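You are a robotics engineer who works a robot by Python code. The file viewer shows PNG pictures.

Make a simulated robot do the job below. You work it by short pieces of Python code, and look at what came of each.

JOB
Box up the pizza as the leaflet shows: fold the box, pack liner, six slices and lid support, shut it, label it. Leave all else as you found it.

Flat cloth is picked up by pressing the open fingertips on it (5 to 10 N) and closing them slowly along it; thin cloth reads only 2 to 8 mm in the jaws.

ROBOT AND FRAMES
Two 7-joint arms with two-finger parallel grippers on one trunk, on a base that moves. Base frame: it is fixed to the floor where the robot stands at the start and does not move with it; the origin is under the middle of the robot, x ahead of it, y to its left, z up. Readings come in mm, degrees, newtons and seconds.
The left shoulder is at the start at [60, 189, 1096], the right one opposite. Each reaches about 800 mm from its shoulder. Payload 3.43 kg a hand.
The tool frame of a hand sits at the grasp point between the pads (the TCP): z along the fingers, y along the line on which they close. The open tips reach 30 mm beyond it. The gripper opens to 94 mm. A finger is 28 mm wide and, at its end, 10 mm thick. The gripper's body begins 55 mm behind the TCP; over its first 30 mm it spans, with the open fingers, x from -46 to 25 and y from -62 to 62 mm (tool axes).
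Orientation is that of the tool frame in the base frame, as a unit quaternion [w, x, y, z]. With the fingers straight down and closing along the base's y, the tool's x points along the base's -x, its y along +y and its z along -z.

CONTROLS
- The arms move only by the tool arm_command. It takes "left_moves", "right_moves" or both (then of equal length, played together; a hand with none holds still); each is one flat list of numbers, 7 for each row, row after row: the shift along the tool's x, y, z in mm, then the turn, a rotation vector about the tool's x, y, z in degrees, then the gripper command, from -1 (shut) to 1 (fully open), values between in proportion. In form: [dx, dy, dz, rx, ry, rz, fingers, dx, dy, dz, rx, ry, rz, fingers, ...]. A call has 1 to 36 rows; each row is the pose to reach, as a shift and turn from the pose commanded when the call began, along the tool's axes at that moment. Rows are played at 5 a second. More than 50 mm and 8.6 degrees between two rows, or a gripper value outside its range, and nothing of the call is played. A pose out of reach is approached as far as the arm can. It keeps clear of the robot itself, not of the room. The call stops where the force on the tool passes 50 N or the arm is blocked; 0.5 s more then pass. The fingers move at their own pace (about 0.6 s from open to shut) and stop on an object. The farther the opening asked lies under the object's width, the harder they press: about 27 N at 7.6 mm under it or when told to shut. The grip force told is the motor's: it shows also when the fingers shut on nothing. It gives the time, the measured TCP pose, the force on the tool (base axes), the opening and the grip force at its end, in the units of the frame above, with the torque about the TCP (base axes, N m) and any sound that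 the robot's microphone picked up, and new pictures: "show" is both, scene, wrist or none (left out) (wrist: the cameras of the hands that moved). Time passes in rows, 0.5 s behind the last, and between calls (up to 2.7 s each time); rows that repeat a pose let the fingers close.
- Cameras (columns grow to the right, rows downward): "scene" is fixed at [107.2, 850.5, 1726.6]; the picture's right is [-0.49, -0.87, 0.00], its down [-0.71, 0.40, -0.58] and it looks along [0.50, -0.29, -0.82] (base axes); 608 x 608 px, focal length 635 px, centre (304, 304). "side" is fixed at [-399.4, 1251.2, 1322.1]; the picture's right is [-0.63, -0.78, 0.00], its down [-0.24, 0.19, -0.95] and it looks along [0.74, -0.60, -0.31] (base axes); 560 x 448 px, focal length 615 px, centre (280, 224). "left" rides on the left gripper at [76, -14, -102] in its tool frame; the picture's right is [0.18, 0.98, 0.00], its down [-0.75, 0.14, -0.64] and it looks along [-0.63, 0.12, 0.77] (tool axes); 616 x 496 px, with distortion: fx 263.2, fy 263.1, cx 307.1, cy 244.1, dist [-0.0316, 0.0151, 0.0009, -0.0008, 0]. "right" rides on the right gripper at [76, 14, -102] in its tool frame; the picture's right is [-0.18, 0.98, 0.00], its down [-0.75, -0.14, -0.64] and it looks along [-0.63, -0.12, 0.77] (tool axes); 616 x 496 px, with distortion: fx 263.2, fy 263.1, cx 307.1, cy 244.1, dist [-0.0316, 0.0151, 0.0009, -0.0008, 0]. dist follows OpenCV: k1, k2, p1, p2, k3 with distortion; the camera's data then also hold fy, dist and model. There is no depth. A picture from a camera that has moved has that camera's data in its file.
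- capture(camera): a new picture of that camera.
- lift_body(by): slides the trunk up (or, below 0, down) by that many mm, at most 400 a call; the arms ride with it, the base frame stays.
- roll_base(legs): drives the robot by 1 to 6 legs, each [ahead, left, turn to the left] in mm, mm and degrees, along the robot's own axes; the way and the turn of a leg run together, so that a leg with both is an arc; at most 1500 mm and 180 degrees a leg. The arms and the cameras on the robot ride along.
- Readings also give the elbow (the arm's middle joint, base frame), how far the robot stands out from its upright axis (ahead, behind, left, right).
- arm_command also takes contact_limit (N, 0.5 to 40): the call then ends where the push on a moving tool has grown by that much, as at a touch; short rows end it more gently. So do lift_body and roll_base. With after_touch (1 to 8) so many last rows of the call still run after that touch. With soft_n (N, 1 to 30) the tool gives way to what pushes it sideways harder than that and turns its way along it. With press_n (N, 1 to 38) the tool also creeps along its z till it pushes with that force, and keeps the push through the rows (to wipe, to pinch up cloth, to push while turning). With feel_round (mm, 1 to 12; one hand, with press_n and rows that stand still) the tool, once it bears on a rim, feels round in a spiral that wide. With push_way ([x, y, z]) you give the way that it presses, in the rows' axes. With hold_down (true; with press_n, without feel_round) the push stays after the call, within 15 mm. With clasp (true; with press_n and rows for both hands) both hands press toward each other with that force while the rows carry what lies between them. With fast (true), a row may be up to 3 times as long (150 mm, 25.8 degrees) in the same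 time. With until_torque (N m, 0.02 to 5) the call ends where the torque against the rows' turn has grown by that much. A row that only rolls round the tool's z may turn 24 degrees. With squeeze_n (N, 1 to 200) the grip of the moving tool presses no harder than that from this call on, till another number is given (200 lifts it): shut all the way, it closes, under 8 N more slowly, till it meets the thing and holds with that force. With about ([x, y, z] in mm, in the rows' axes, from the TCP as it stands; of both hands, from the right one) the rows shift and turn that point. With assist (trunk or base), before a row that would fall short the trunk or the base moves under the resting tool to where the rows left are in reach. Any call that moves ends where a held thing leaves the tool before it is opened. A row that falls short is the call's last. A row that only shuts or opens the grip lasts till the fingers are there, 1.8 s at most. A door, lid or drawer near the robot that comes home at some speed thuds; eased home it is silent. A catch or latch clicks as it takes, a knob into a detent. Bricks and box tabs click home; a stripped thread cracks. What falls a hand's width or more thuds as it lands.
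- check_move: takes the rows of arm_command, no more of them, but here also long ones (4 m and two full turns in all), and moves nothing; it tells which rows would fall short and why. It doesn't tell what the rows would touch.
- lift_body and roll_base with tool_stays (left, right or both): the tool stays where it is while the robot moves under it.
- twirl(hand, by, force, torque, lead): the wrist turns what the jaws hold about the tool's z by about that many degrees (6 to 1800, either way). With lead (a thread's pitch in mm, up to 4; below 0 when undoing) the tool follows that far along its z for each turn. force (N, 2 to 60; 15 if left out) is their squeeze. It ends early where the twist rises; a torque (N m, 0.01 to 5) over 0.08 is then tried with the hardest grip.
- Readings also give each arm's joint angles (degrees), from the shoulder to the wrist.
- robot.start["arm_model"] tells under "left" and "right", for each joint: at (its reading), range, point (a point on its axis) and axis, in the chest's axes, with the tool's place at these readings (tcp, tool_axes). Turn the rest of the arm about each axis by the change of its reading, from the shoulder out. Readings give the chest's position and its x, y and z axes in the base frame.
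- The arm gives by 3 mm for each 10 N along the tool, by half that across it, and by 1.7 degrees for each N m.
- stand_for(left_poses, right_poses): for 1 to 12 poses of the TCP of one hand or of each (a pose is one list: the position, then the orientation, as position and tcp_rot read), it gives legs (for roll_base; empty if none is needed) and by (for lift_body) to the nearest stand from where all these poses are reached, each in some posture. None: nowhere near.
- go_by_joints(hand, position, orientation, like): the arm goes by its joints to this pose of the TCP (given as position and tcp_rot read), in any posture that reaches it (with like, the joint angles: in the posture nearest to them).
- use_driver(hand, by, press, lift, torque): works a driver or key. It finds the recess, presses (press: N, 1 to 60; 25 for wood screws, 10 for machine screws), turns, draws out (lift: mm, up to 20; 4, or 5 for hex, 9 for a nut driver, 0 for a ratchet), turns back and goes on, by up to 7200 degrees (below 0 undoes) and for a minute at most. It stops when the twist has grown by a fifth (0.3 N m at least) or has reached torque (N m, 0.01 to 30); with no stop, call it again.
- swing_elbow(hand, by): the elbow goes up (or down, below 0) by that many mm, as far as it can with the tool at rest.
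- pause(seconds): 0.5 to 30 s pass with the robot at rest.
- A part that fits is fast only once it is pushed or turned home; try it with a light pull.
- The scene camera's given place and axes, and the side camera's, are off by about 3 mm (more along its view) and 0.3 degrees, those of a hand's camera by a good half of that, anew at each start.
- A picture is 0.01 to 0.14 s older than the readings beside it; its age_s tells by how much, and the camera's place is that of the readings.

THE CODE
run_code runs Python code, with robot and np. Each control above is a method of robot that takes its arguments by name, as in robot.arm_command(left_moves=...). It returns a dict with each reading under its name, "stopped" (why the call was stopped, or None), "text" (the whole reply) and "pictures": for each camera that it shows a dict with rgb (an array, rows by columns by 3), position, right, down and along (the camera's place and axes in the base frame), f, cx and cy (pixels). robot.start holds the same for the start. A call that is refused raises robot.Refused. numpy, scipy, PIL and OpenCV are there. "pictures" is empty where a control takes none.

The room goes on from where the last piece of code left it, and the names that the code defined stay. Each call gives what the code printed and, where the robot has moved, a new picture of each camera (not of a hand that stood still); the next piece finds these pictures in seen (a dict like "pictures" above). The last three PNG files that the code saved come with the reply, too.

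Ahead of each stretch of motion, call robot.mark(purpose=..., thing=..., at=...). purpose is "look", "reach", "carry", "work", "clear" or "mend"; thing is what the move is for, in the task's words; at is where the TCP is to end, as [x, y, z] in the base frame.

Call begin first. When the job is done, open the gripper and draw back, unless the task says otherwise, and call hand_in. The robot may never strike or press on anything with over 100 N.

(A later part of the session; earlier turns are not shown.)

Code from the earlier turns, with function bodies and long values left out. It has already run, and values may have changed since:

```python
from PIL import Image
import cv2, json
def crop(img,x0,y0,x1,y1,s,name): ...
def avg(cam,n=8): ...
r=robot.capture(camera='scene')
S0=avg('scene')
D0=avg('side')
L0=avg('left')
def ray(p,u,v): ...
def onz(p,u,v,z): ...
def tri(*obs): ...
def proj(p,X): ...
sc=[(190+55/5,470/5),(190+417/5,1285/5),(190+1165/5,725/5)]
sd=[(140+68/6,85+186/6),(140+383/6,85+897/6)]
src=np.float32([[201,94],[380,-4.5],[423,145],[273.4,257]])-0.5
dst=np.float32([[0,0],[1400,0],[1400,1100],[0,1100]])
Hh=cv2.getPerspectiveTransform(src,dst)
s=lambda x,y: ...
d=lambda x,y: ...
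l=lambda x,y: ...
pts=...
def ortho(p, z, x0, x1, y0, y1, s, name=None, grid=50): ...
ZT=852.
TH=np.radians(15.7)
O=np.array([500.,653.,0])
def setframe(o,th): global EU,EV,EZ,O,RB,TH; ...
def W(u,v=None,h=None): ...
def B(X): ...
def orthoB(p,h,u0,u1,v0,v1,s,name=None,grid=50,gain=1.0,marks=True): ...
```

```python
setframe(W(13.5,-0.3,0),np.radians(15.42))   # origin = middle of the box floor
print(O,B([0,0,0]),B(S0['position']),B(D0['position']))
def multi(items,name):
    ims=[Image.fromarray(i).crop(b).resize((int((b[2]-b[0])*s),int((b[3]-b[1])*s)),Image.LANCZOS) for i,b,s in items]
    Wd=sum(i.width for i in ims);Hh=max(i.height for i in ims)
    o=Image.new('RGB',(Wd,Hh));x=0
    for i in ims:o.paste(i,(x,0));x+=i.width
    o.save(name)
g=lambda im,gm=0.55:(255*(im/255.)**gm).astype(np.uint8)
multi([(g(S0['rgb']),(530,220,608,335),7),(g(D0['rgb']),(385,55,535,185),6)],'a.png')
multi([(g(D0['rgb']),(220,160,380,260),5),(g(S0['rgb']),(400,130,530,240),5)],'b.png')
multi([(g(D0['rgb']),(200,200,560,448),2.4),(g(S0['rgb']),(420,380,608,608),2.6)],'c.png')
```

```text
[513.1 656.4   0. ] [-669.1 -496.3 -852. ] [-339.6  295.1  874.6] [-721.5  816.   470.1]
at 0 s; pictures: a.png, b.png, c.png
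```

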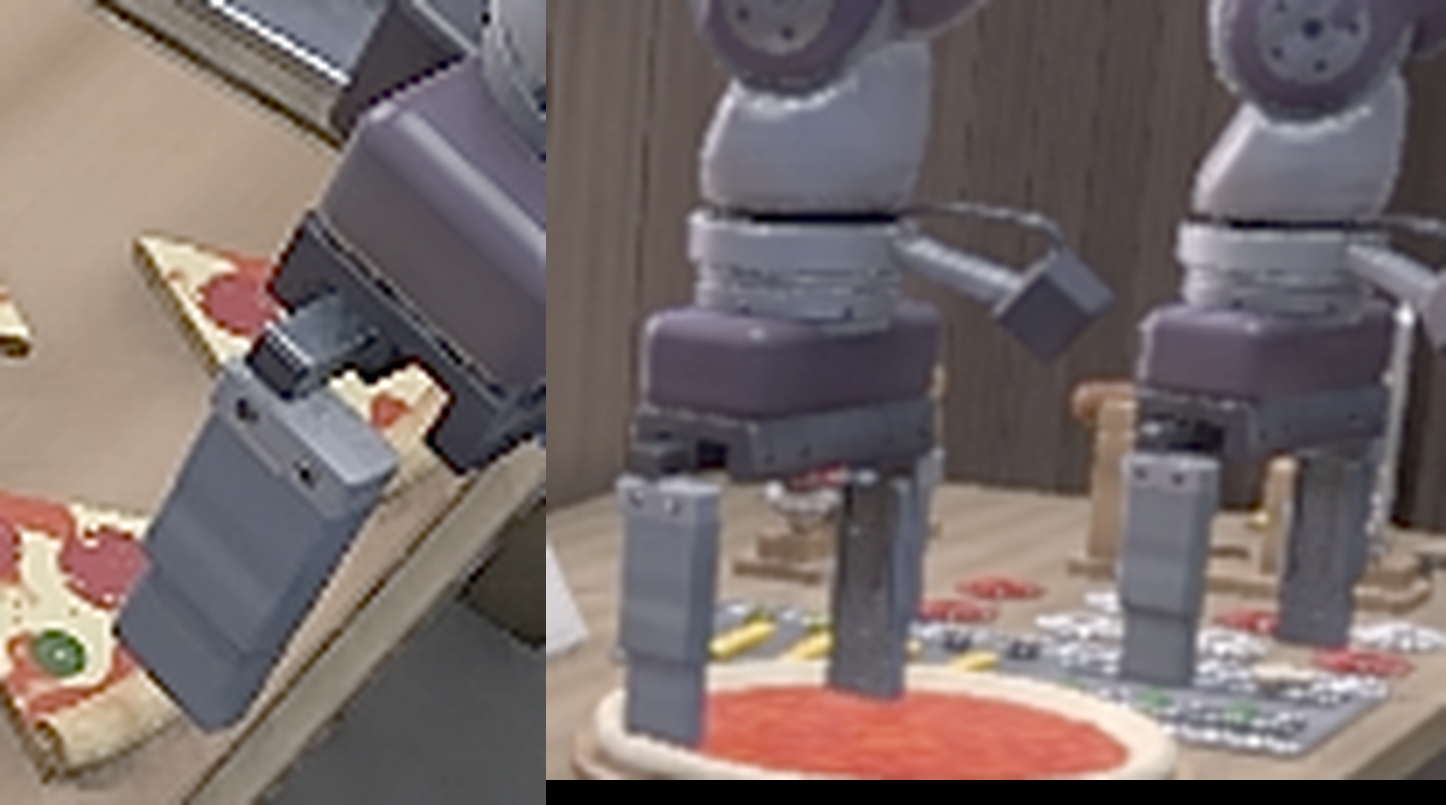

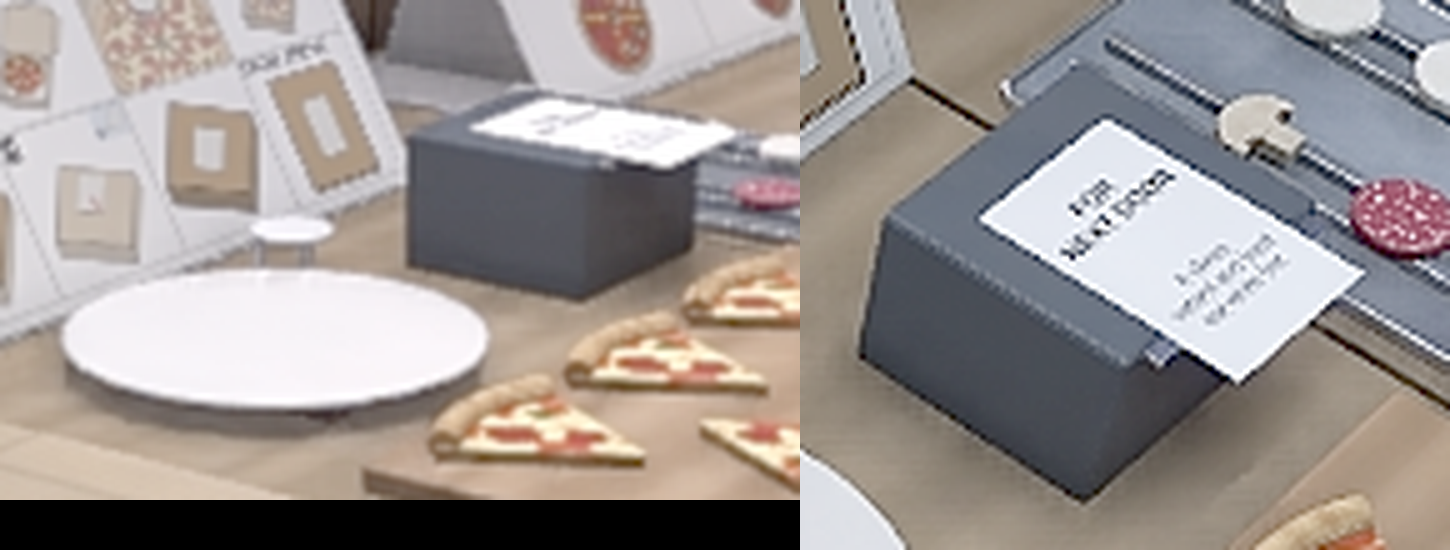

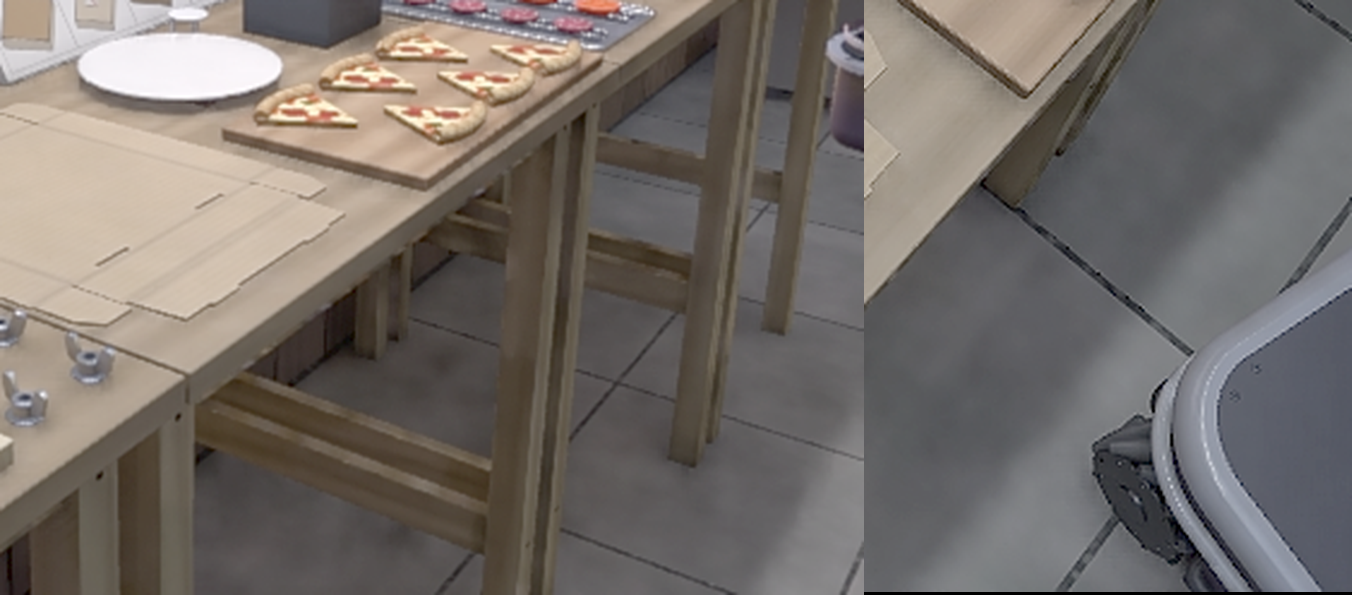

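```python
from scipy.spatial.transform import Rotation as Rot, Slerp
from scipy.optimize import least_squares
q=lambda x,y:(420+(x-864)/2.6,380+y/2.6)
for nm,px,z in [('leg a',q(983,187),0),('leg b',q(1022,208),0),('wheel',q(1095,470),75),('wheel f',q(1140,417),75),('corner',q(1165,395),250),('front',q(1350,250),250),('side',q(1250,590),250)]:
    X=onz(S0,*px,z); print(nm,X,B(X))
for px in [(200+181/2.4,200+416/2.4),(200+165/2.4,200+430/2.4)]:
    o,dd=ray(D0,*px); ob=B(o); db=RB.T@dd; t=(-232-ob[0])/db[0]; print('left leg',ob+t*db)
AM=robot.start['arm_model']
def fk(hand,qd,full=False):
    m=AM[hand]; R=np.eye(3); t=np.zeros(3); pts=[]
    for i in range(7):
        p=np.array(m['point'][i]); a=np.array(m['axis'][i]); a/=np.linalg.norm(a)
        pts.append(R@p+t)
        Ri=Rot.from_rotvec(a*np.radians(qd[i]-m['at'][i])).as_matrix()
        t=R@(p-Ri@p)+t; R=R@Ri
    T=R@np.array(m['tcp'])+t; Rt=R@np.array(m['tool_axes']).T
    return (T,Rt,pts) if full else (T,Rt)
for h in('left','right'):
    P_=np.array(AM[h]['point']); print(h,[round(np.linalg.norm(P_[i+1]-P_[i]),1) for i in range(6)])
    T,Rt,pts=fk(h,[0,0,0,2,0,0,0],True); print(np.array(pts),T)
    T,Rt,pts=fk(h,[0,70,0,30,0,0,0],True); print(np.array(pts),T)
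```

```text
leg a [492.2  98.9  -0. ] [-168.4 -531.9 -852. ]
leg b [451.9  76.9   0. ] [-213.  -542.4 -852. ]
wheel [196.6 215.5  75. ] [-422.3 -340.9 -777. ]
wheel f [213.1 145.3  75. ] [-425.1 -412.9 -777. ]
corner [205.4 188.5 250. ] [-421.  -369.2 -602. ]
front [220.9 -47.8 250. ] [-468.9 -601.1 -602. ]
side [ 51.5 233.9 250. ] [-557.2 -284.5 -602. ]
left leg [-232.   148.7  -40.3]
left leg [-232.   165.8  -41.8]
left [np.float64(100.0), np.float64(158.7), np.float64(162.6), np.float64(93.3), np.float64(183.9), np.float64(70.0)]
[[ 59.1 188.2 -99.4]
 [ 59.  188.1   0.6]
 [ 58.9 188.  159.3]
 [ 93.4 187.9 318.2]
 [ 61.7 187.9 405.9]
 [ 67.9 187.7 589.7]
 [ 70.2 187.7 659.7]] [ 74.8 187.6 794.6]
[[ 59.1 188.2 -99.4]
 [ 59.  188.1   0.6]
 [208.1 188.1  55. ]
 [369.2 188.   76.9]
 [460.4 188.1  96.1]
 [641.6 188.   64.3]
 [710.6 188.1  52.3]] [843.5 188.1  29. ]
right [np.float64(100.0), np.float64(158.8), np.float64(162.5), np.float64(93.2), np.float64(183.9), np.float64(70.0)]
[[  59.1 -189.5  -99.7]
 [  59.  -189.6    0.3]
 [  58.9 -189.6  159.1]
 [  93.5 -189.8  317.9]
 [  61.8 -189.9  405.5]
 [  68.  -190.   589.4]
 [  70.5 -190.   659.3]] [  75.1 -190.1  794.3]
[[  59.1 -189.5  -99.7]
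 [  59.  -189.6    0.3]
 [ 208.2 -189.6   54.7]
 [ 369.2 -189.6   76.5]
 [ 460.4 -189.7   95.7]
 [ 641.6 -189.7   63.9]
 [ 710.5 -189.7   51.8]] [ 843.5 -189.6   28.5]
at 0 s; pictures: none, as the robot has not moved
```

```python
def q2R(q): return Rot.from_quat([q[1],q[2],q[3],q[0]]).as_matrix()
def R2q(R):
    x,y,z,w=Rot.from_matrix(R).as_quat(); return [float(w),float(x),float(y),float(z)]
RD=np.diag([-1.,1,-1])
def rx(a): return Rot.from_euler('x',a,degrees=True).as_matrix()
def ry(a): return Rot.from_euler('y',a,degrees=True).as_matrix()
def rz(a): return Rot.from_euler('z',a,degrees=True).as_matrix()
def ori(yaw=0,pitch=0,roll=0,spin=0):
    """box axes. pitch>0: fingers point ahead(+u); roll>0: fingers point to +v; yaw about vertical applied last; spin about vertical applied first"""
    return rz(yaw)@rx(roll)@ry(-pitch)@rz(spin)@RD
def ik(hand,Pb,Rb,stand,zc,seeds=None,marg=2):
    # Pb,Rb in box frame; stand=(u,v,heading rel box)
    Rs=rz(stand[2] if len(stand)>2 else 0)
    Pc=Rs.T@(np.array(Pb,float)-np.array([stand[0]+1.5,stand[1]+1.5,zc-ZT])); Rc=Rs.T@Rb
    rg=np.array(AM[hand]['range']); lo=rg[:,0]+marg; hi=rg[:,1]-marg
    def f(q):
        T,R=fk(hand,q); return np.r_[T-Pc,200*Rot.from_matrix(R@Rc.T).as_rotvec(),0.002*(q[2]-15)]
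    w=Pc-205*Rc[:,2]-np.array(AM[hand]['point'][1]); az=np.degrees(np.arctan2(w[1],w[0]))*(1 if hand=='left' else -1)
    best=None
    for s0 in seeds or [[az,30,15,90,0,30,-az],[az,60,15,60,0,-30,-az],[az,30,15,90,60,-30,-60],[az,30,15,90,-60,-30,60]]:
        r=least_squares(f,np.clip(s0,lo+.1,hi-.1),bounds=(lo,hi),max_nfev=60)
        e=np.linalg.norm(r.fun[:6])
        if best is None or e<best[0]-0.05: best=(e,r.x)
        if e<0.3: break
    return round(best[0],1),best[1]
def tcp(tip,R,off=(0,0,30)): return np.array(tip,float)-R@np.array(off,float)
for stand in [(-495,-80),(-495,-150)]:
  for zc in (1095,1225):
    print(stand,zc)
    for hand,tip in [('left',(-20,107,0)),('right',(-20,-60,0)),('left',(155,120,15)),('right',(155,-120,15)),('right',(140,-70,15)),('right',(-170,0,0)),('left',(-170,0,0)),('right',(160,-425,10)),('right',(10,-360,5))]:
        for p in range(0,60,5):
            R=ori(pitch=p); e,qq=ik(hand,tcp(tip,R),R,stand,zc,seeds=None)
            if e<1: break
        print('  ',hand,tip,'pitch',p,e,qq)
```

```text
(-495, -80) 1095
   left (-20, 107, 0) pitch 0 0.0 [-0.4 36.3 15.  96.1  0.1 32.6  0.3]
   right (-20, -60, 0) pitch 0 0.0 [-26.7  42.6  15.   81.4  -0.   41.1  26.7]
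   left (155, 120, 15) pitch 10 0.0 [ 1.1 58.3 11.8 49.4  0.3 50.6 -1.2]
   right (155, -120, 15) pitch 15 0.0 [-15.6  59.   11.2  49.7  -5.6  45.8  19. ]
   right (140, -70, 15) pitch 15 0.0 [-21.1  59.2  11.8  48.4  -7.3  46.9  25.5]
   right (-170, 0, 0) pitch 0 0.0 [-45.4  32.   15.1 106.2   0.   26.8  45.4]
   left (-170, 0, 0) pitch 0 0.0 [-22.5  20.   21.7 124.    0.2  14.4  22.3]
   right (160, -425, 10) pitch 15 0.0 [ 16.4  61.6  10.8  45.7   5.6  47.6 -19.7]
   right (10, -360, 5) pitch 0 0.0 [ 11.7  40.6  15.   84.5  -0.1  39.9 -11.6]
(-495, -80) 1225
   left (-20, 107, 0) pitch 0 0.0 [-0.4 56.4 15.  89.7  0.1 19.   0.3]
   right (-20, -60, 0) pitch 0 0.0 [-26.7  61.2  15.   74.6  -0.   29.2  26.7]
   left (155, 120, 15) pitch 5 0.1 [  1.   91.9 -12.2  42.3   0.2  53.   -1.1]
   right (155, -120, 15) pitch 10 0.0 [-15.1  84.4   8.1  26.7  -3.4  51.3  17. ]
   right (140, -70, 15) pitch 10 0.0 [-20.4  85.1   7.2  26.5  -4.4  52.   22.8]
   right (-170, 0, 0) pitch 0 0.0 [-45.4  53.4  15.5  99.5   0.   11.7  45.4]
   left (-170, 0, 0) pitch 0 0.0 [-22.5  48.4  19.2 118.1  -0.6  -5.7  23.1]
   right (160, -425, 10) pitch 10 0.3 [ 15.8  96.9 -12.3  32.8   3.3  53.  -17.6]
   right (10, -360, 5) pitch 0 0.0 [ 11.7  59.3  15.   78.4  -0.1  27.4 -11.6]
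(-495, -150) 1095
   left (-20, 107, 0) pitch 0 0.0 [ 9.2 36.9 15.  94.6  0.1 33.5 -9.3]
   right (-20, -60, 0) pitch 0 0.0 [-33.9  48.1  15.   69.1  -0.   47.9  33.9]
   left (155, 120, 15) pitch 10 0.0 [ 8.3 60.2 10.6 47.   1.9 52.3 -9.3]
   right (155, -120, 15) pitch 15 0.0 [-22.4  69.    2.8  41.6  -7.1  53.   26. ]
   right (140, -70, 15) pitch 20 0.0 [-28.5  64.4   8.2  44.2 -13.1  46.3  36.1]
   right (-170, 0, 0) pitch 0 0.0 [-52.   38.   15.   91.9   0.   35.1  51.9]
   left (-170, 0, 0) pitch 0 0.0 [ -8.5  18.3  22.1 128.1   0.2  11.6   8.3]
   right (160, -425, 10) pitch 10 0.0 [ 8.9 64.2  5.9 47.1  1.9 53.  -9.9]
   right (10, -360, 5) pitch 0 0.0 [ 2.8 39.4 15.  87.3 -0.1 38.4 -2.8]
(-495, -150) 1225
   left (-20, 107, 0) pitch 0 0.0 [ 9.2 56.9 15.  88.1  0.1 20.1 -9.3]
   right (-20, -60, 0) pitch 0 0.0 [-33.9  66.   15.   61.6  -0.   37.4  33.9]
   left (155, 120, 15) pitch 10 0.0 [ 8.3 77.5 11.9 36.2  2.1 44.6 -9.7]
   right (155, -120, 15) pitch 15 0.0 [-22.4  88.2   6.6  21.5  -7.4  50.1  26.5]
   right (140, -70, 15) pitch 15 0.9 [-27.6  99.7 -12.3  26.4  -8.6  53.   31.9]
   right (-170, 0, 0) pitch 0 0.0 [-52.   57.6  15.   85.5   0.   22.   51.9]
   left (-170, 0, 0) pitch 0 0.0 [ -8.5  48.5  19.1 122.2  -0.3  -9.7   8.8]
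   right (160, -425, 10) pitch 10 0.0 [  8.9  80.8  11.3  30.6   2.   47.5 -10.2]
   right (10, -360, 5) pitch 0 0.0 [ 2.8 58.3 15.  81.2 -0.1 25.6 -2.7]
at 0 s; pictures: none, as the robot has not moved
```

```python
LAST=robot.start; CMD={}; GR={'left':1.0,'right':1.0}
def meas(hand,r=None):
    r=r or LAST
    return B(r[hand+'_position']), RB.T@q2R(r[hand+'_tcp_rot'])
def sync(*hands):
    for h in hands or ('left','right'): CMD[h]=meas(h)
def report(r=None,hands=('left','right')):
    r=r or LAST
    print('t',r['t'],'stopped:',r['stopped'], [ln for ln in r['text'].split('\n') if not ln.startswith(('left_','right_','t:','trunk','robot x','stands','chest'))])
    for h in hands:
        P_,R_=meas(h,r)
        print(' ',h,'tcp',P_,'tip',P_+R_@[0,0,30],'z',np.round(R_[:,2],2).tolist(),'F',RB.T@np.array(r[h+'_contact_force']),'T',np.round(RB.T@np.array(r[h+'_wrist_torque']),2).tolist(),'gap',r[h+'_finger_gap'],'grip',r[h+'_grasp_force'],'| cmd-meas',CMD[h][0]-P_, round(np.degrees(Rot.from_matrix(CMD[h][1]@R_.T).magnitude()),1))
def mark(p,t,P_): robot.mark(purpose=p,thing=t,at=[float(x) for x in W(P_)])
def drive(u,v,hd=0,**k):
    global LAST
    x,y,a=LAST['robot x, y, heading']; T=W(u,v,0)[:2]-[x,y]; a=np.radians(a); th=TH+np.radians(hd)-a
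    dl=np.array([[np.cos(a),np.sin(a)],[-np.sin(a),np.cos(a)]])@T
    if abs(th)>1e-4:
        V=np.array([[np.sin(th),-(1-np.cos(th))],[1-np.cos(th),np.sin(th)]])/th; dl=np.linalg.solve(V,dl)
    LAST=robot.roll_base(legs=[[float(dl[0]),float(dl[1]),float(np.degrees(th))]],**k); sync(); return LAST
mark('reach','pizza box blank',(-150,196,213))
r=drive(-500,-80); print(r['text']); report()
x,y,a=r['robot x, y, heading']; print(B([x,y,0]),a)
```

```text
t: 2.8
left_position: [319.2, 804.4, 1066.7]
left_tcp_rot: [-0.001, -0.135, 0.991, 0.0]
left_contact_force: [-0.3, 0.3, -0.6]
left_wrist_torque: [-0.04, -0.02, -0.02]
left_finger_gap: 94.0
left_grasp_force: 0.1
left_joint angles: [16.3, -0.2, 12.2, 114.1, 0.0, 54.0, -16.4]
left_elbow: [117.0, 679.3, 1403.8]
right_position: [389.2, 539.4, 1047.2]
right_tcp_rot: [-0.001, -0.136, 0.991, -0.001]
right_contact_force: [-0.5, 0.0, 0.4]
right_wrist_torque: [-0.02, 0.0, 0.01]
right_finger_gap: 93.8
right_grasp_force: 0.0
right_joint angles: [-33.3, 7.1, 14.5, 105.8, 0.0, 52.7, 33.3]
right_elbow: [234.3, 365.1, 1389.5]
trunk travel left (down, up): [-668.0, 322.0]
robot x, y, heading: [54.5, 445.6, 15.5]
stands out: [403.0, 234.0, 336.0, 280.0]
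chest position: [52.8, 445.6, 1097.0]
chest axes: [[0.9632, 0.2687, -0.0007], [-0.2687, 0.9632, 0.0007], [0.0009, -0.0005, 1.0]]
t 2.8 stopped: None []
  left tcp [-147.5  194.3  214.7] tip [-147.6  194.3  184.7] z [-0.0, 0.0, -1.0] F [-0.2  0.4 -0.6] T [-0.04, -0.01, -0.02] gap 94.0 grip 0.1 | cmd-meas [0. 0. 0.] 0.0
  right tcp [-150.5  -79.8  195.2] tip [-150.6  -79.9  165.2] z [-0.0, -0.0, -1.0] F [-0.5  0.1  0.4] T [-0.02, 0.01, 0.01] gap 93.8 grip 0.0 | cmd-meas [0. 0. 0.] 0.0
[-498.1  -81.2 -852. ] 15.5
at 3 s; pictures: scene, right, left, side
```

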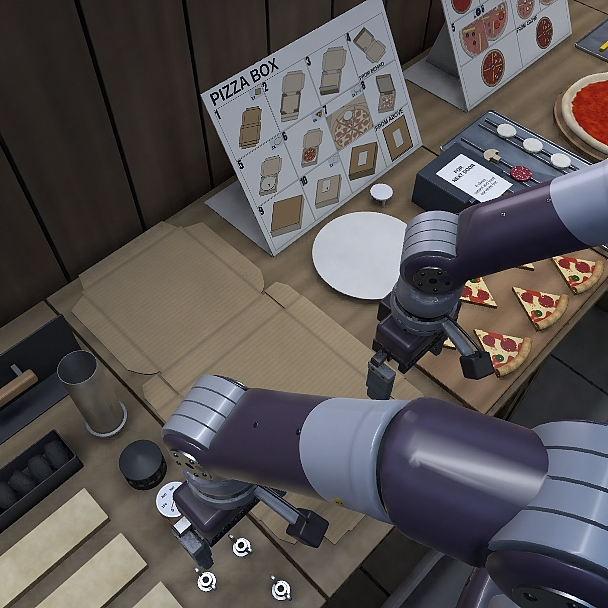

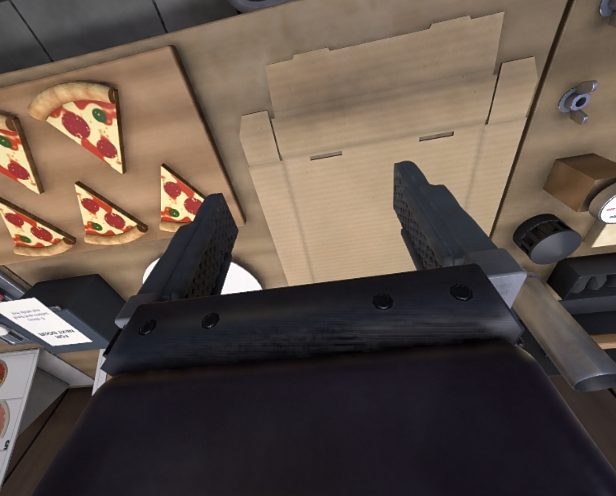

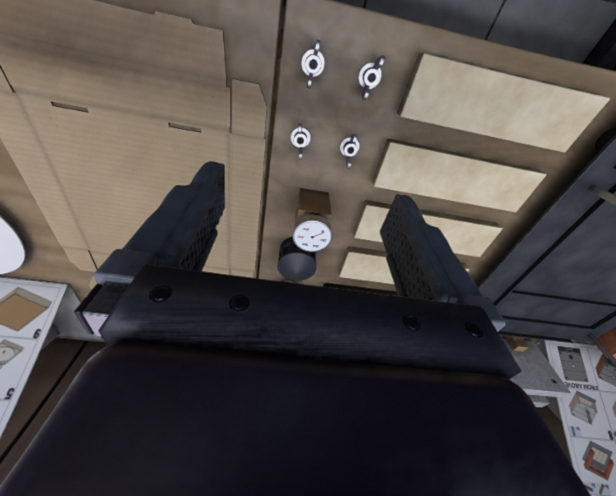

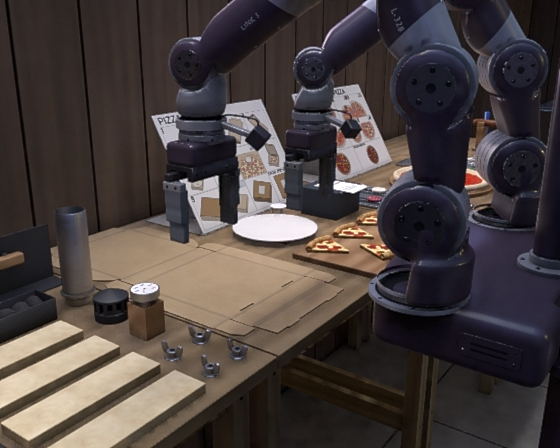

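```python
L1=avg('left',6);R1=avg('right',6);S1=avg('scene',4);D1=avg('side',4)
a=orthoB(L1,2,-230,-30,-180,180,3.6,gain=1.5);b=orthoB(R1,2,-230,-30,-180,180,3.6,gain=1.5)
Image.fromarray(np.vstack([a,b])).save('a.png')
```

```text
at 3 s; pictures: a.png
```

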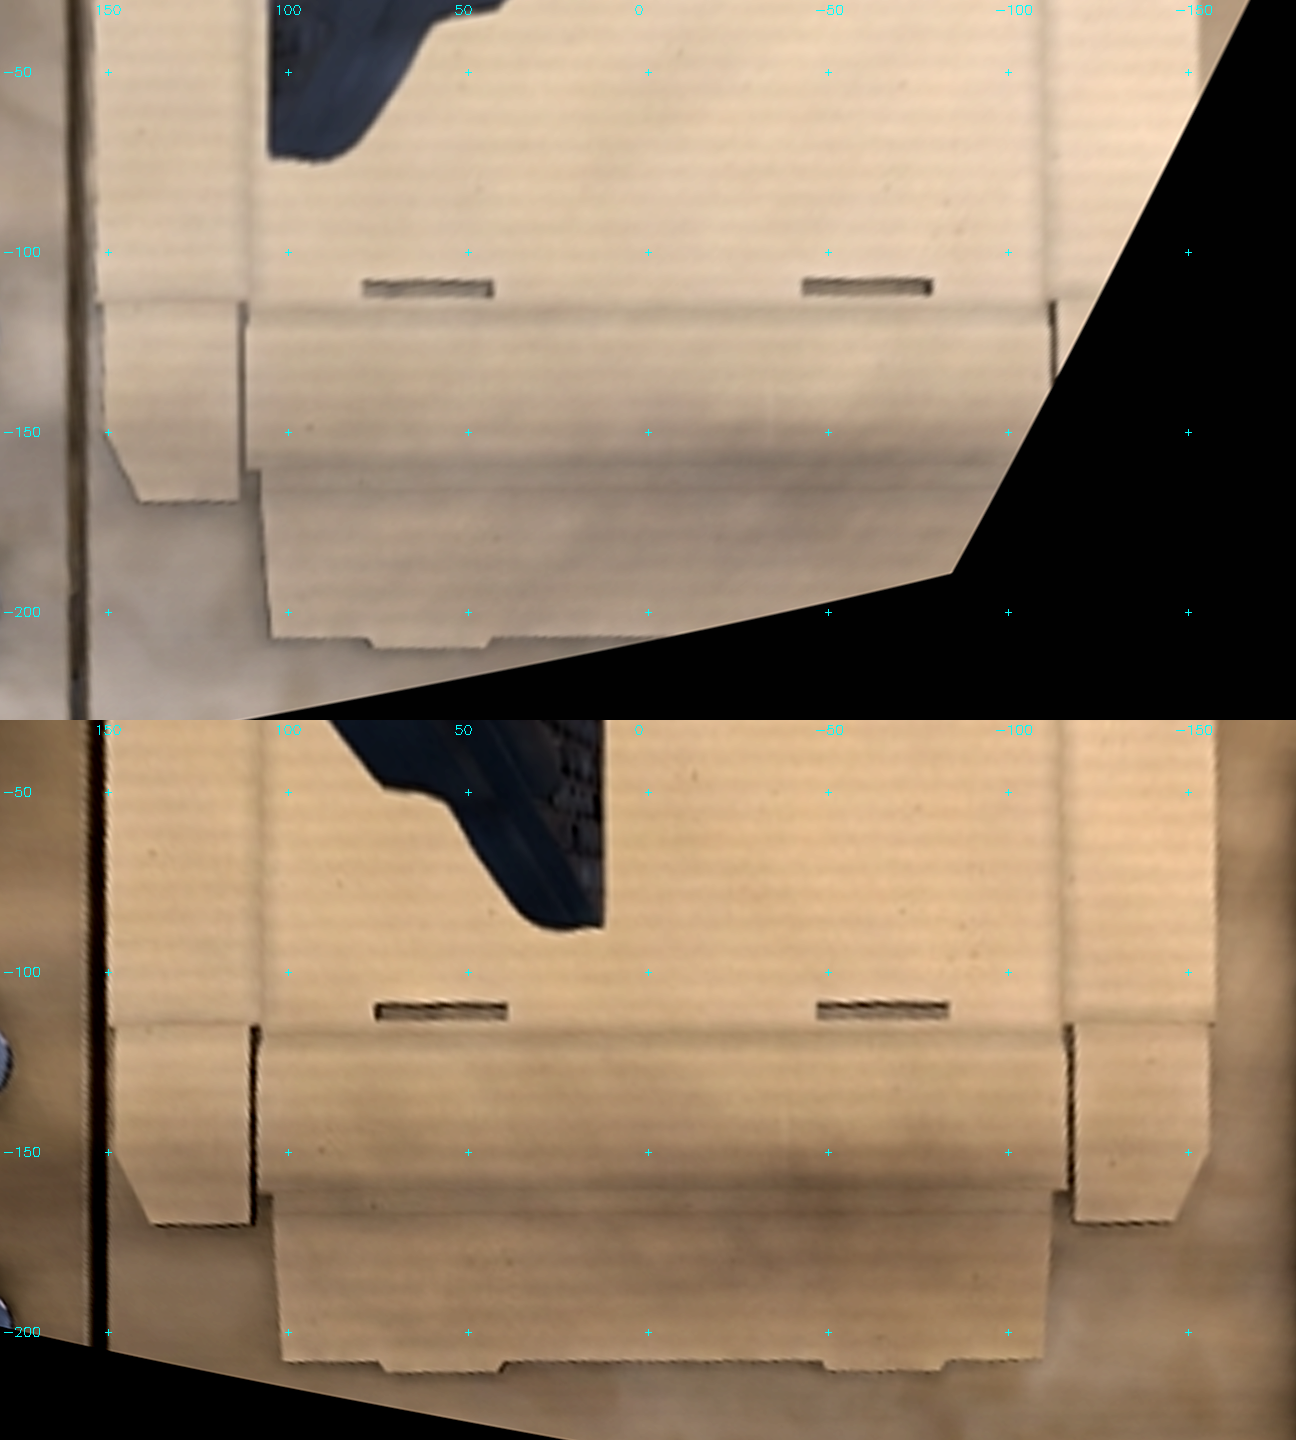

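```python
from scipy.interpolate import PchipInterpolator, CubicHermiteSpline
def G(gap): return float(np.clip(gap/47.-1,-1,1))
def rows_of(hand,poses):
    P0,R0=CMD[hand]; out=[]
    for P_,R_,g_ in poses:
        out+=list(R0.T@(np.asarray(P_,float)-P0))+list(np.degrees(Rot.from_matrix(R0.T@R_).as_rotvec()))+[g_]
    return [float(x) for x in out]
def _curve(hand,wps,v,w):
    P0,R0=CMD[hand]; Ps=[P0];Rs=[R0];gs=[GR[hand]];ts=[0]
    for wp in wps:
        P_=np.array(wp[0],float);R_=wp[1];g_=wp[2] if len(wp)>2 and wp[2] is not None else gs[-1]
        dt=max(np.linalg.norm(P_-Ps[-1])/v,np.degrees(Rot.from_matrix(Rs[-1].T@R_).magnitude())/w,0.3)
        if len(wp)>3: dt=wp[3]
        Ps.append(P_);Rs.append(R_);gs.append(g_);ts.append(ts[-1]+dt)
    ts=np.array(ts);Ps=np.array(Ps)
    pc=PchipInterpolator(ts,Ps); sl=Slerp(ts,Rot.from_matrix(np.array(Rs)))
    return ts[-1],lambda s:(pc(s*ts[-1]),sl(min(s*ts[-1],ts[-1])).as_matrix(),float(np.interp(s*ts[-1],ts,gs)))
def plan(left=None,right=None,v=36,w=7,n=None,ease=True):
    cs={h:_curve(h,x,v,w) for h,x in(('left',left),('right',right)) if x}
    N=n or max(1,int(np.ceil(max(c[0] for c in cs.values())-1e-6)))
    while True:
        s=np.arange(1,N+1)/N
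        if ease and N>3:
            wt=np.ones(N);wt[0]=0.6;wt[-1]=0.5;s=np.cumsum(wt)/wt.sum();s[-1]=1
        out={h:[c[1](x) for x in s] for h,c in cs.items()};ok=True
        for h,ps in out.items():
            pr=[CMD[h]]+ps
            for a,b in zip(pr,pr[1:]):
                if np.linalg.norm(a[0]-b[0])>48 or np.degrees(Rot.from_matrix(a[1].T@b[1]).magnitude())>8.3: ok=False
        if ok: return out
        N+=1
LOG=[]
def play(ps,quiet=False,**k):
    global LAST
    args={h+'_moves':rows_of(h,p) for h,p in ps.items()}
    r=robot.arm_command(**args,**k); LAST=r; LOG.append((ps,k,{a:b for a,b in r.items() if a!='pictures'}))
    for h,p in ps.items():
        GR[h]=p[-1][2]
        if r['stopped'] or k.get('press_n') or k.get('soft_n'):
            P_,R_=meas(h); F=R_.T@(RB.T@np.array(r[h+'_contact_force']))
            if np.linalg.norm(F)<1.5: F=F*0
            CMD[h]=(P_-R_@(F*np.array([.15,.15,.3])),R_)
        else: CMD[h]=(np.array(p[-1][0],float),p[-1][1])
    if not quiet: report(r)
    return r
def check(ps):
    r=robot.check_move(**{h+'_moves':rows_of(h,p) for h,p in ps.items()}); return r['text']
def go(left=None,right=None,v=36,w=7,n=None,hold=0,ease=True,**k):
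    ps=plan(left,right,v,w,n,ease)
    for h in ps: ps[h]=ps[h]+[ps[h][-1]]*hold
    return play(ps,**k)
R_h=ori(); R_l=ori(roll=-2.2)
PADL=(0,47,30); PADR=(0,-47,30)   # pad tip of the +v / -v finger, jaws open
ps=plan(left=[(tcp((-60,175,110),R_l,PADL),R_l,1),(tcp((-20,161,12),R_l,PADL),R_l,1)],right=[(tcp((-50,-75,90),R_h),R_h,-0.5),(tcp((-20,-75,12),R_h),R_h,-1)])
print(len(ps['left']),check(ps))
mark('reach','left side wall of the box',ps['left'][-1][0])
r=play(ps)
mark('work','hold the box floor down',tcp((-20,-75,0),R_h))
r=go(right=[(tcp((-20,-75,-8),R_h),R_h,-1)],n=8,ease=False,contact_limit=4); print(r['text'])
```

```text
7 every row is in reach
t 5.4 stopped: None ["left joints allow a turn about the tool's z of: [160.0, -170.0]", "right joints allow a turn about the tool's z of: [140.0, -190.0]"]
  left tcp [-18.6 117.5  43.5] tip [-18.5 116.4  13.5] z [0.0, -0.04, -1.0] F [ 0.6 -0.7  1. ] T [0.01, 0.01, -0.01] gap 94.0 grip 0.1 | cmd-meas [-1.4 -2.3  0.3] 0.4
  right tcp [-23.2 -76.1  42.3] tip [-23.2 -76.2  12.3] z [-0.0, -0.0, -1.0] F [0.4 0.5 0.8] T [0.02, 0.0, 0.0] gap 0.0 grip 21.1 | cmd-meas [ 3.2  1.1 -0.3] 0.2
t 7.2 stopped: stopped in row 7 (right hand): the force on the tool changed by as much as was asked; the commanded pose now lies on the row's line, as far along as the tool got ["right joints allow a turn about the tool's z of: [140.0, -190.0]", "stopped in row 7 (right hand): the force on the tool changed by as much as was asked; the commanded pose now lies on the row's line, as far along as the tool got"]
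  left tcp [-18.5 117.6  43.4] tip [-18.4 116.5  13.4] z [0.0, -0.04, -1.0] F [0.8 0.5 0. ] T [-0.01, -0.02, 0.0] gap 94.0 grip 0.0 | cmd-meas [-1.5 -2.4  0.4] 0.3
  right tcp [-21.6 -74.8  31.9] tip [-21.8 -74.9   1.9] z [-0.0, -0.0, -1.0] F [ 0.6 -0.4 -0.4] T [-0.01, -0.01, -0.03] gap 0.0 grip 21.3 | cmd-meas [0. 0. 0.] 0.0
t: 7.2
left_position: [464.0, 764.8, 895.4]
left_tcp_rot: [0.004, -0.132, 0.991, -0.018]
left_contact_force: [0.6, 0.7, 0.0]
left_wrist_torque: [0.0, -0.02, 0.0]
left_finger_gap: 94.0
left_grasp_force: 0.0
left_joint angles: [2.0, 32.8, 19.2, 92.0, 3.5, 35.9, -5.3]
left_elbow: [277.7, 716.0, 1299.2]
right_position: [512.1, 578.5, 883.9]
right_tcp_rot: [-0.002, -0.135, 0.991, -0.002]
right_contact_force: [0.7, -0.2, -0.4]
right_wrist_torque: [-0.01, -0.01, -0.03]
right_finger_gap: 0.0
right_grasp_force: 21.3
right_joint angles: [-24.7, 40.6, 17.7, 80.7, -0.1, 41.1, 24.8]
right_elbow: [355.6, 444.2, 1273.1]
right joints allow a turn about the tool's z of: [140.0, -190.0]
trunk travel left (down, up): [-668.0, 322.0]
robot x, y, heading: [54.5, 445.5, 15.5]
stands out: [533.0, 234.0, 261.0, 275.0]
chest position: [53.1, 446.8, 1096.4]
chest axes: [[0.9632, 0.2686, -0.0021], [-0.2686, 0.9632, -0.0006], [0.0018, 0.0011, 1.0]]
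stopped in row 7 (right hand): the force on the tool changed by as much as was asked; the commanded pose now lies on the row's line, as far along as the tool got
at 7 s; pictures: scene, right, left, side
```

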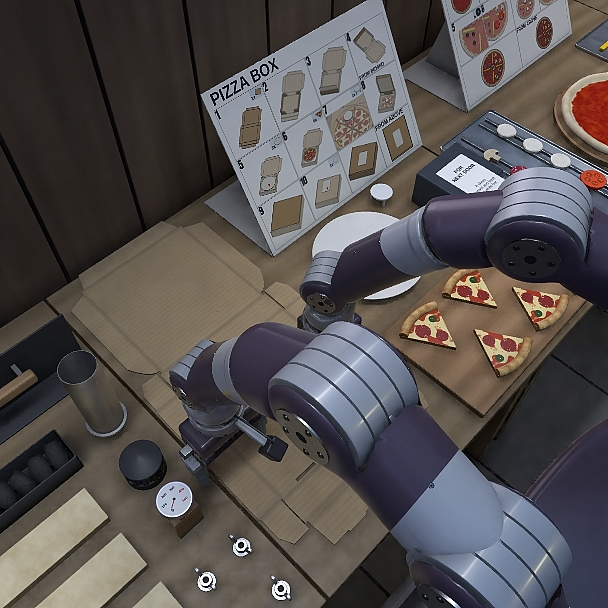

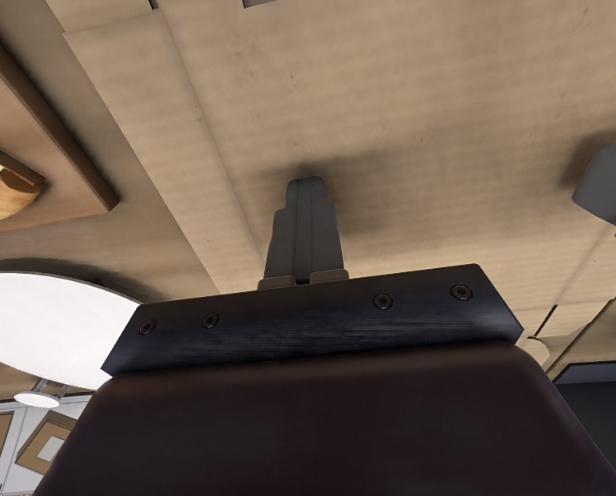

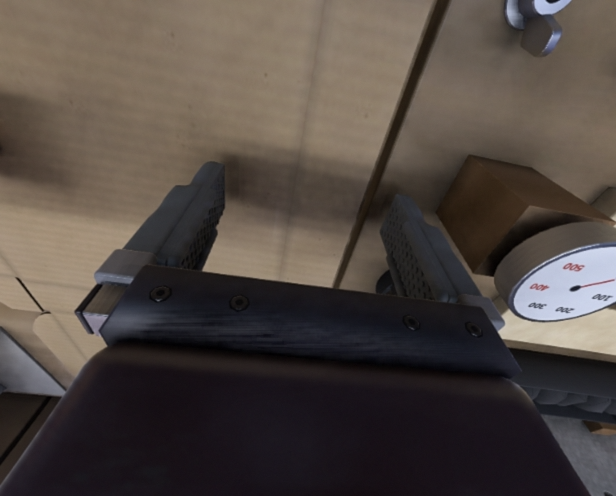

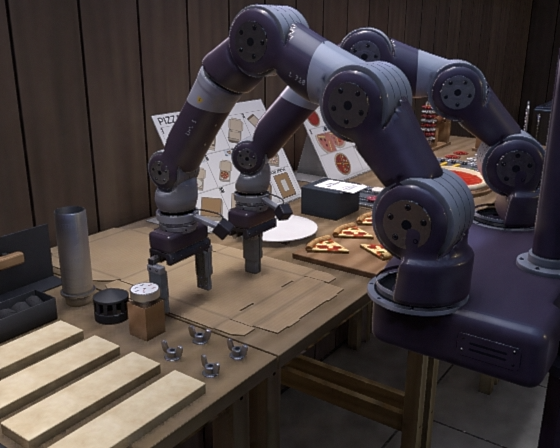

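```python
def still(hand,n=3,g=None): return {hand:[(CMD[hand][0],CMD[hand][1],GR[hand] if g is None else g)]*n}
r=play(still('right',4),press_n=15,hold_down=True)
mark('reach','left side wall of the box',tcp((-20,159,0),R_l,PADL))
r=go(left=[(tcp((-20,158,-8),R_l,PADL),R_l,1)],n=8,ease=False,contact_limit=3)
def pad(hand,off):
    P_,R_=meas(hand); return P_+R_@np.array(off,float)
print(pad('left',PADL),pad('left',PADR))
def cropc(cam,b,s,name,gm=0.7): crop(g(robot.capture(camera=cam)['pictures'][cam]['rgb'],gm),*b,s,name)
cropc('left',(170,120,470,300),4,'a.png')
```

```text
t 8.2 stopped: None ["right joints allow a turn about the tool's z of: [140.0, -190.0]"]
  left tcp [-19.  117.3  43.5] tip [-18.8 116.2  13.5] z [0.0, -0.04, -1.0] F [ 0.8 -0.1 -0.2] T [-0.01, -0.02, 0.03] gap 94.0 grip 0.1 | cmd-meas [-1.  -2.1  0.3] 0.4
  right tcp [-21.3 -74.5  31.7] tip [-21.3 -74.5   1.7] z [-0.0, -0.0, -1.0] F [-4.2 -1.5 14.2] T [-0.01, 0.12, -0.01] gap 0.0 grip 21.1 | cmd-meas [ 0.6  0.2 -4.3] 0.0
t 10.2 stopped: stopped in row 7 (left hand): the force on the tool changed by as much as was asked; the commanded pose now lies on the row's line, as far along as the tool got ["left joints allow a turn about the tool's z of: [160.0, -170.0]", "stopped in row 7 (left hand): the force on the tool changed by as much as was asked; the commanded pose now lies on the row's line, as far along as the tool got"]
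  left tcp [-20.4 116.2  29.9] tip [-20.3 115.2  -0.1] z [0.0, -0.03, -1.0] F [-0.  -0.4 -0.3] T [0.01, 0.02, 0.03] gap 94.0 grip 0.0 | cmd-meas [0. 0. 0.] 0.0
  right tcp [-21.2 -74.5  31.7] tip [-21.2 -74.6   1.7] z [-0.0, -0.0, -1.0] F [-3.9 -2.  14.3] T [-0.0, 0.07, 0.01] gap 0.0 grip 21.1 | cmd-meas [ 0.5  0.3 -4.3] 0.0
[-20.1 162.2  -1.7] [-20.5  68.2   1.6]
at 10 s; pictures: scene, left, side, a.png
```

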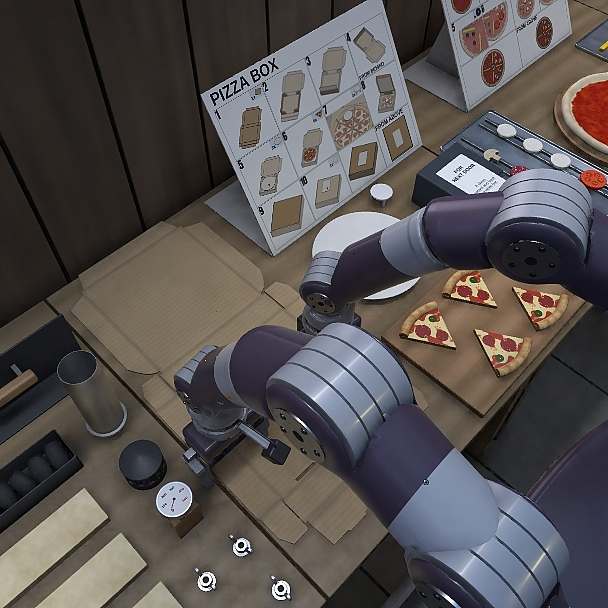

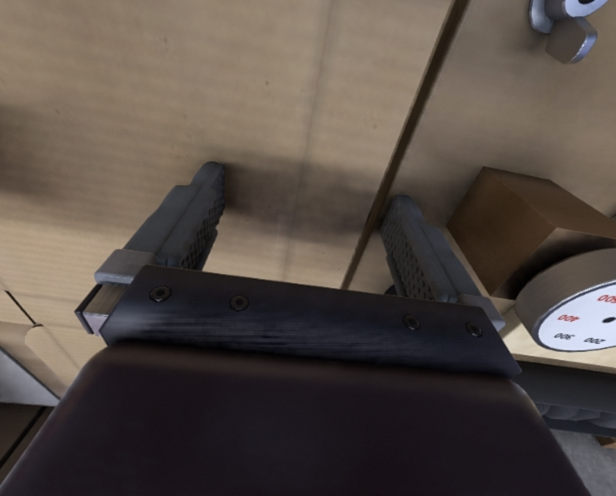

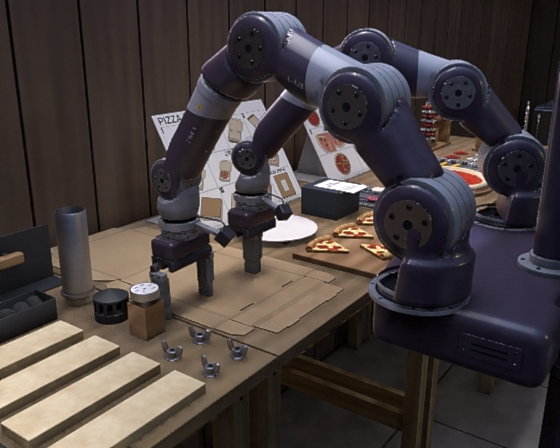

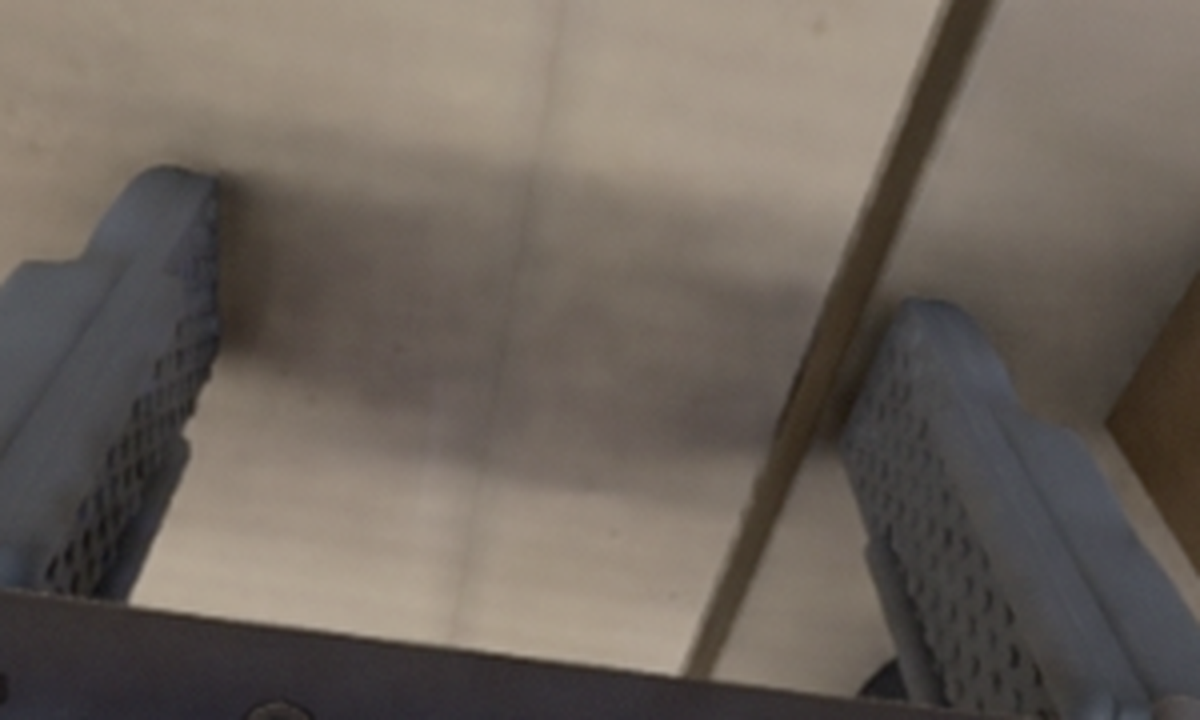

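```python
mark('work','fold the left side wall up',tcp((-20,150,-1.5),R_l,PADL))
P0,R0=CMD['left']
r=go(left=[(P0+[0,-16,0.2],R0,1)],n=8,ease=False,contact_limit=6)
print(pad('left',PADL),pad('left',PADR))
cropc('left',(170,120,470,300),4,'a.png')
```

```text
t 12.4 stopped: stopped in row 8 (left hand): the force on the tool changed by as much as was asked; the commanded pose now lies on the row's line, as far along as the tool got ["left joints allow a turn about the tool's z of: [160.0, -170.0]", "stopped in row 8 (left hand): the force on the tool changed by as much as was asked; the commanded pose now lies on the row's line, as far along as the tool got"]
  left tcp [-19.9 104.7  30.6] tip [-19.8 103.6   0.6] z [0.0, -0.03, -1.0] F [1.2 2.4 0. ] T [0.09, 0.0, -0.01] gap 94.0 grip 0.1 | cmd-meas [-0.2 -0.4 -0. ] 0.0
  right tcp [-21.2 -74.5  31.7] tip [-21.2 -74.6   1.7] z [-0.0, -0.0, -1.0] F [-2.4 -0.7 14.5] T [-0.1, 0.09, 0.01] gap 0.0 grip 21.3 | cmd-meas [ 0.5  0.3 -4.3] 0.0
[-19.6 150.6  -1. ] [-20.   56.7   2.3]
at 12 s; pictures: scene, left, side, a.png
```

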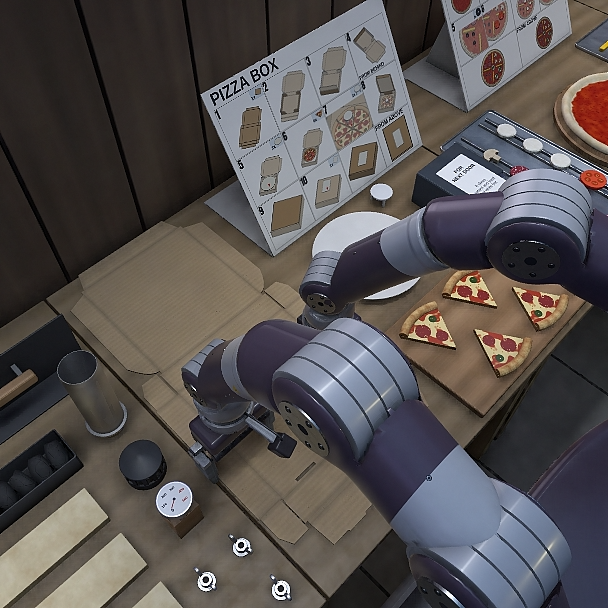

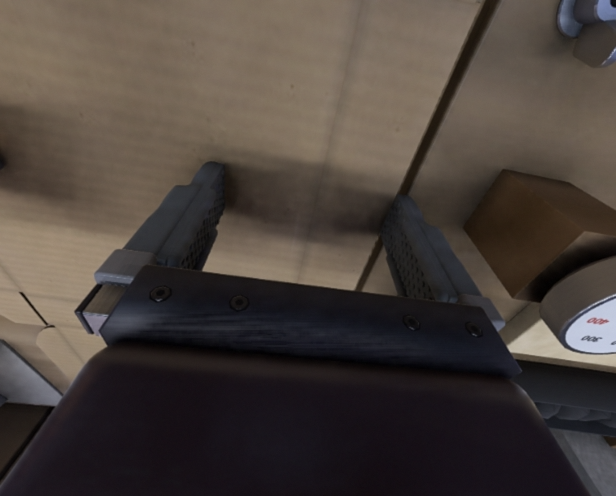

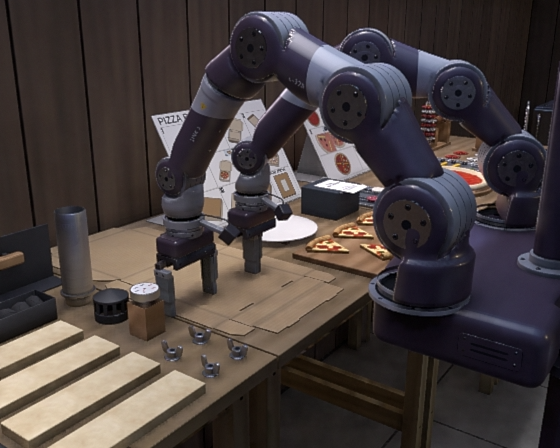

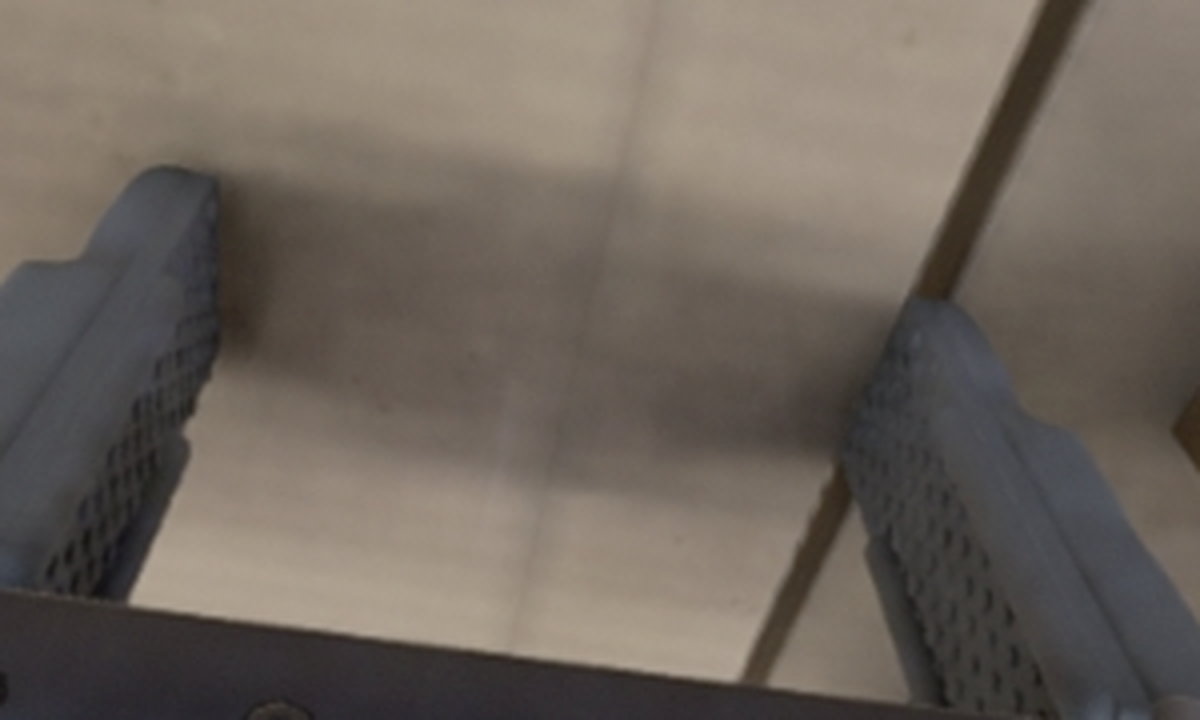

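```python
P0,R0=CMD['left']; tip0=P0+R0@np.array(PADL,float); print(tip0)
hv,hh=108.5,0.2
rad=tip0[1]-hv-2.2
def arcL(th,rad,u=-20): 
    t=np.radians(th); return np.array([u,hv+rad*np.cos(t),hh+rad*np.sin(t)])
ps={'left':[(tcp(arcL(t,rad,tip0[0]),R0,PADL),R0,1) for t in (-1.7,-1.5,2,7,13,20,27,35)]}
mark('work','fold the left side wall up',ps['left'][-1][0])
r=play(ps)
print(pad('left',PADL))
cropc('left',(170,120,470,300),4,'a.png');cropc('side',(100,230,340,350),5,'b.png')
```

```text
[-19.7 150.3  -1. ]
t 14.4 stopped: None ["left joints allow a turn about the tool's z of: [170.0, -170.0]"]
  left tcp [-19.1  94.4  54.5] tip [-19.   93.3  24.5] z [0.0, -0.04, -1.0] F [ 0.7  0.6 -0.4] T [0.05, -0.0, 0.01] gap 94.0 grip 0.1 | cmd-meas [-1.   0.6  0. ] 0.2
  right tcp [-21.2 -74.6  31.7] tip [-21.2 -74.7   1.7] z [-0.0, -0.0, -1.0] F [-2.6 -3.2 15.5] T [-0.09, 0.08, 0.05] gap 0.0 grip 21.0 | cmd-meas [ 0.5  0.4 -4.3] 0.1
[-18.9 140.3  22.8]
at 14 s; pictures: scene, left, side, a.png, b.png
```

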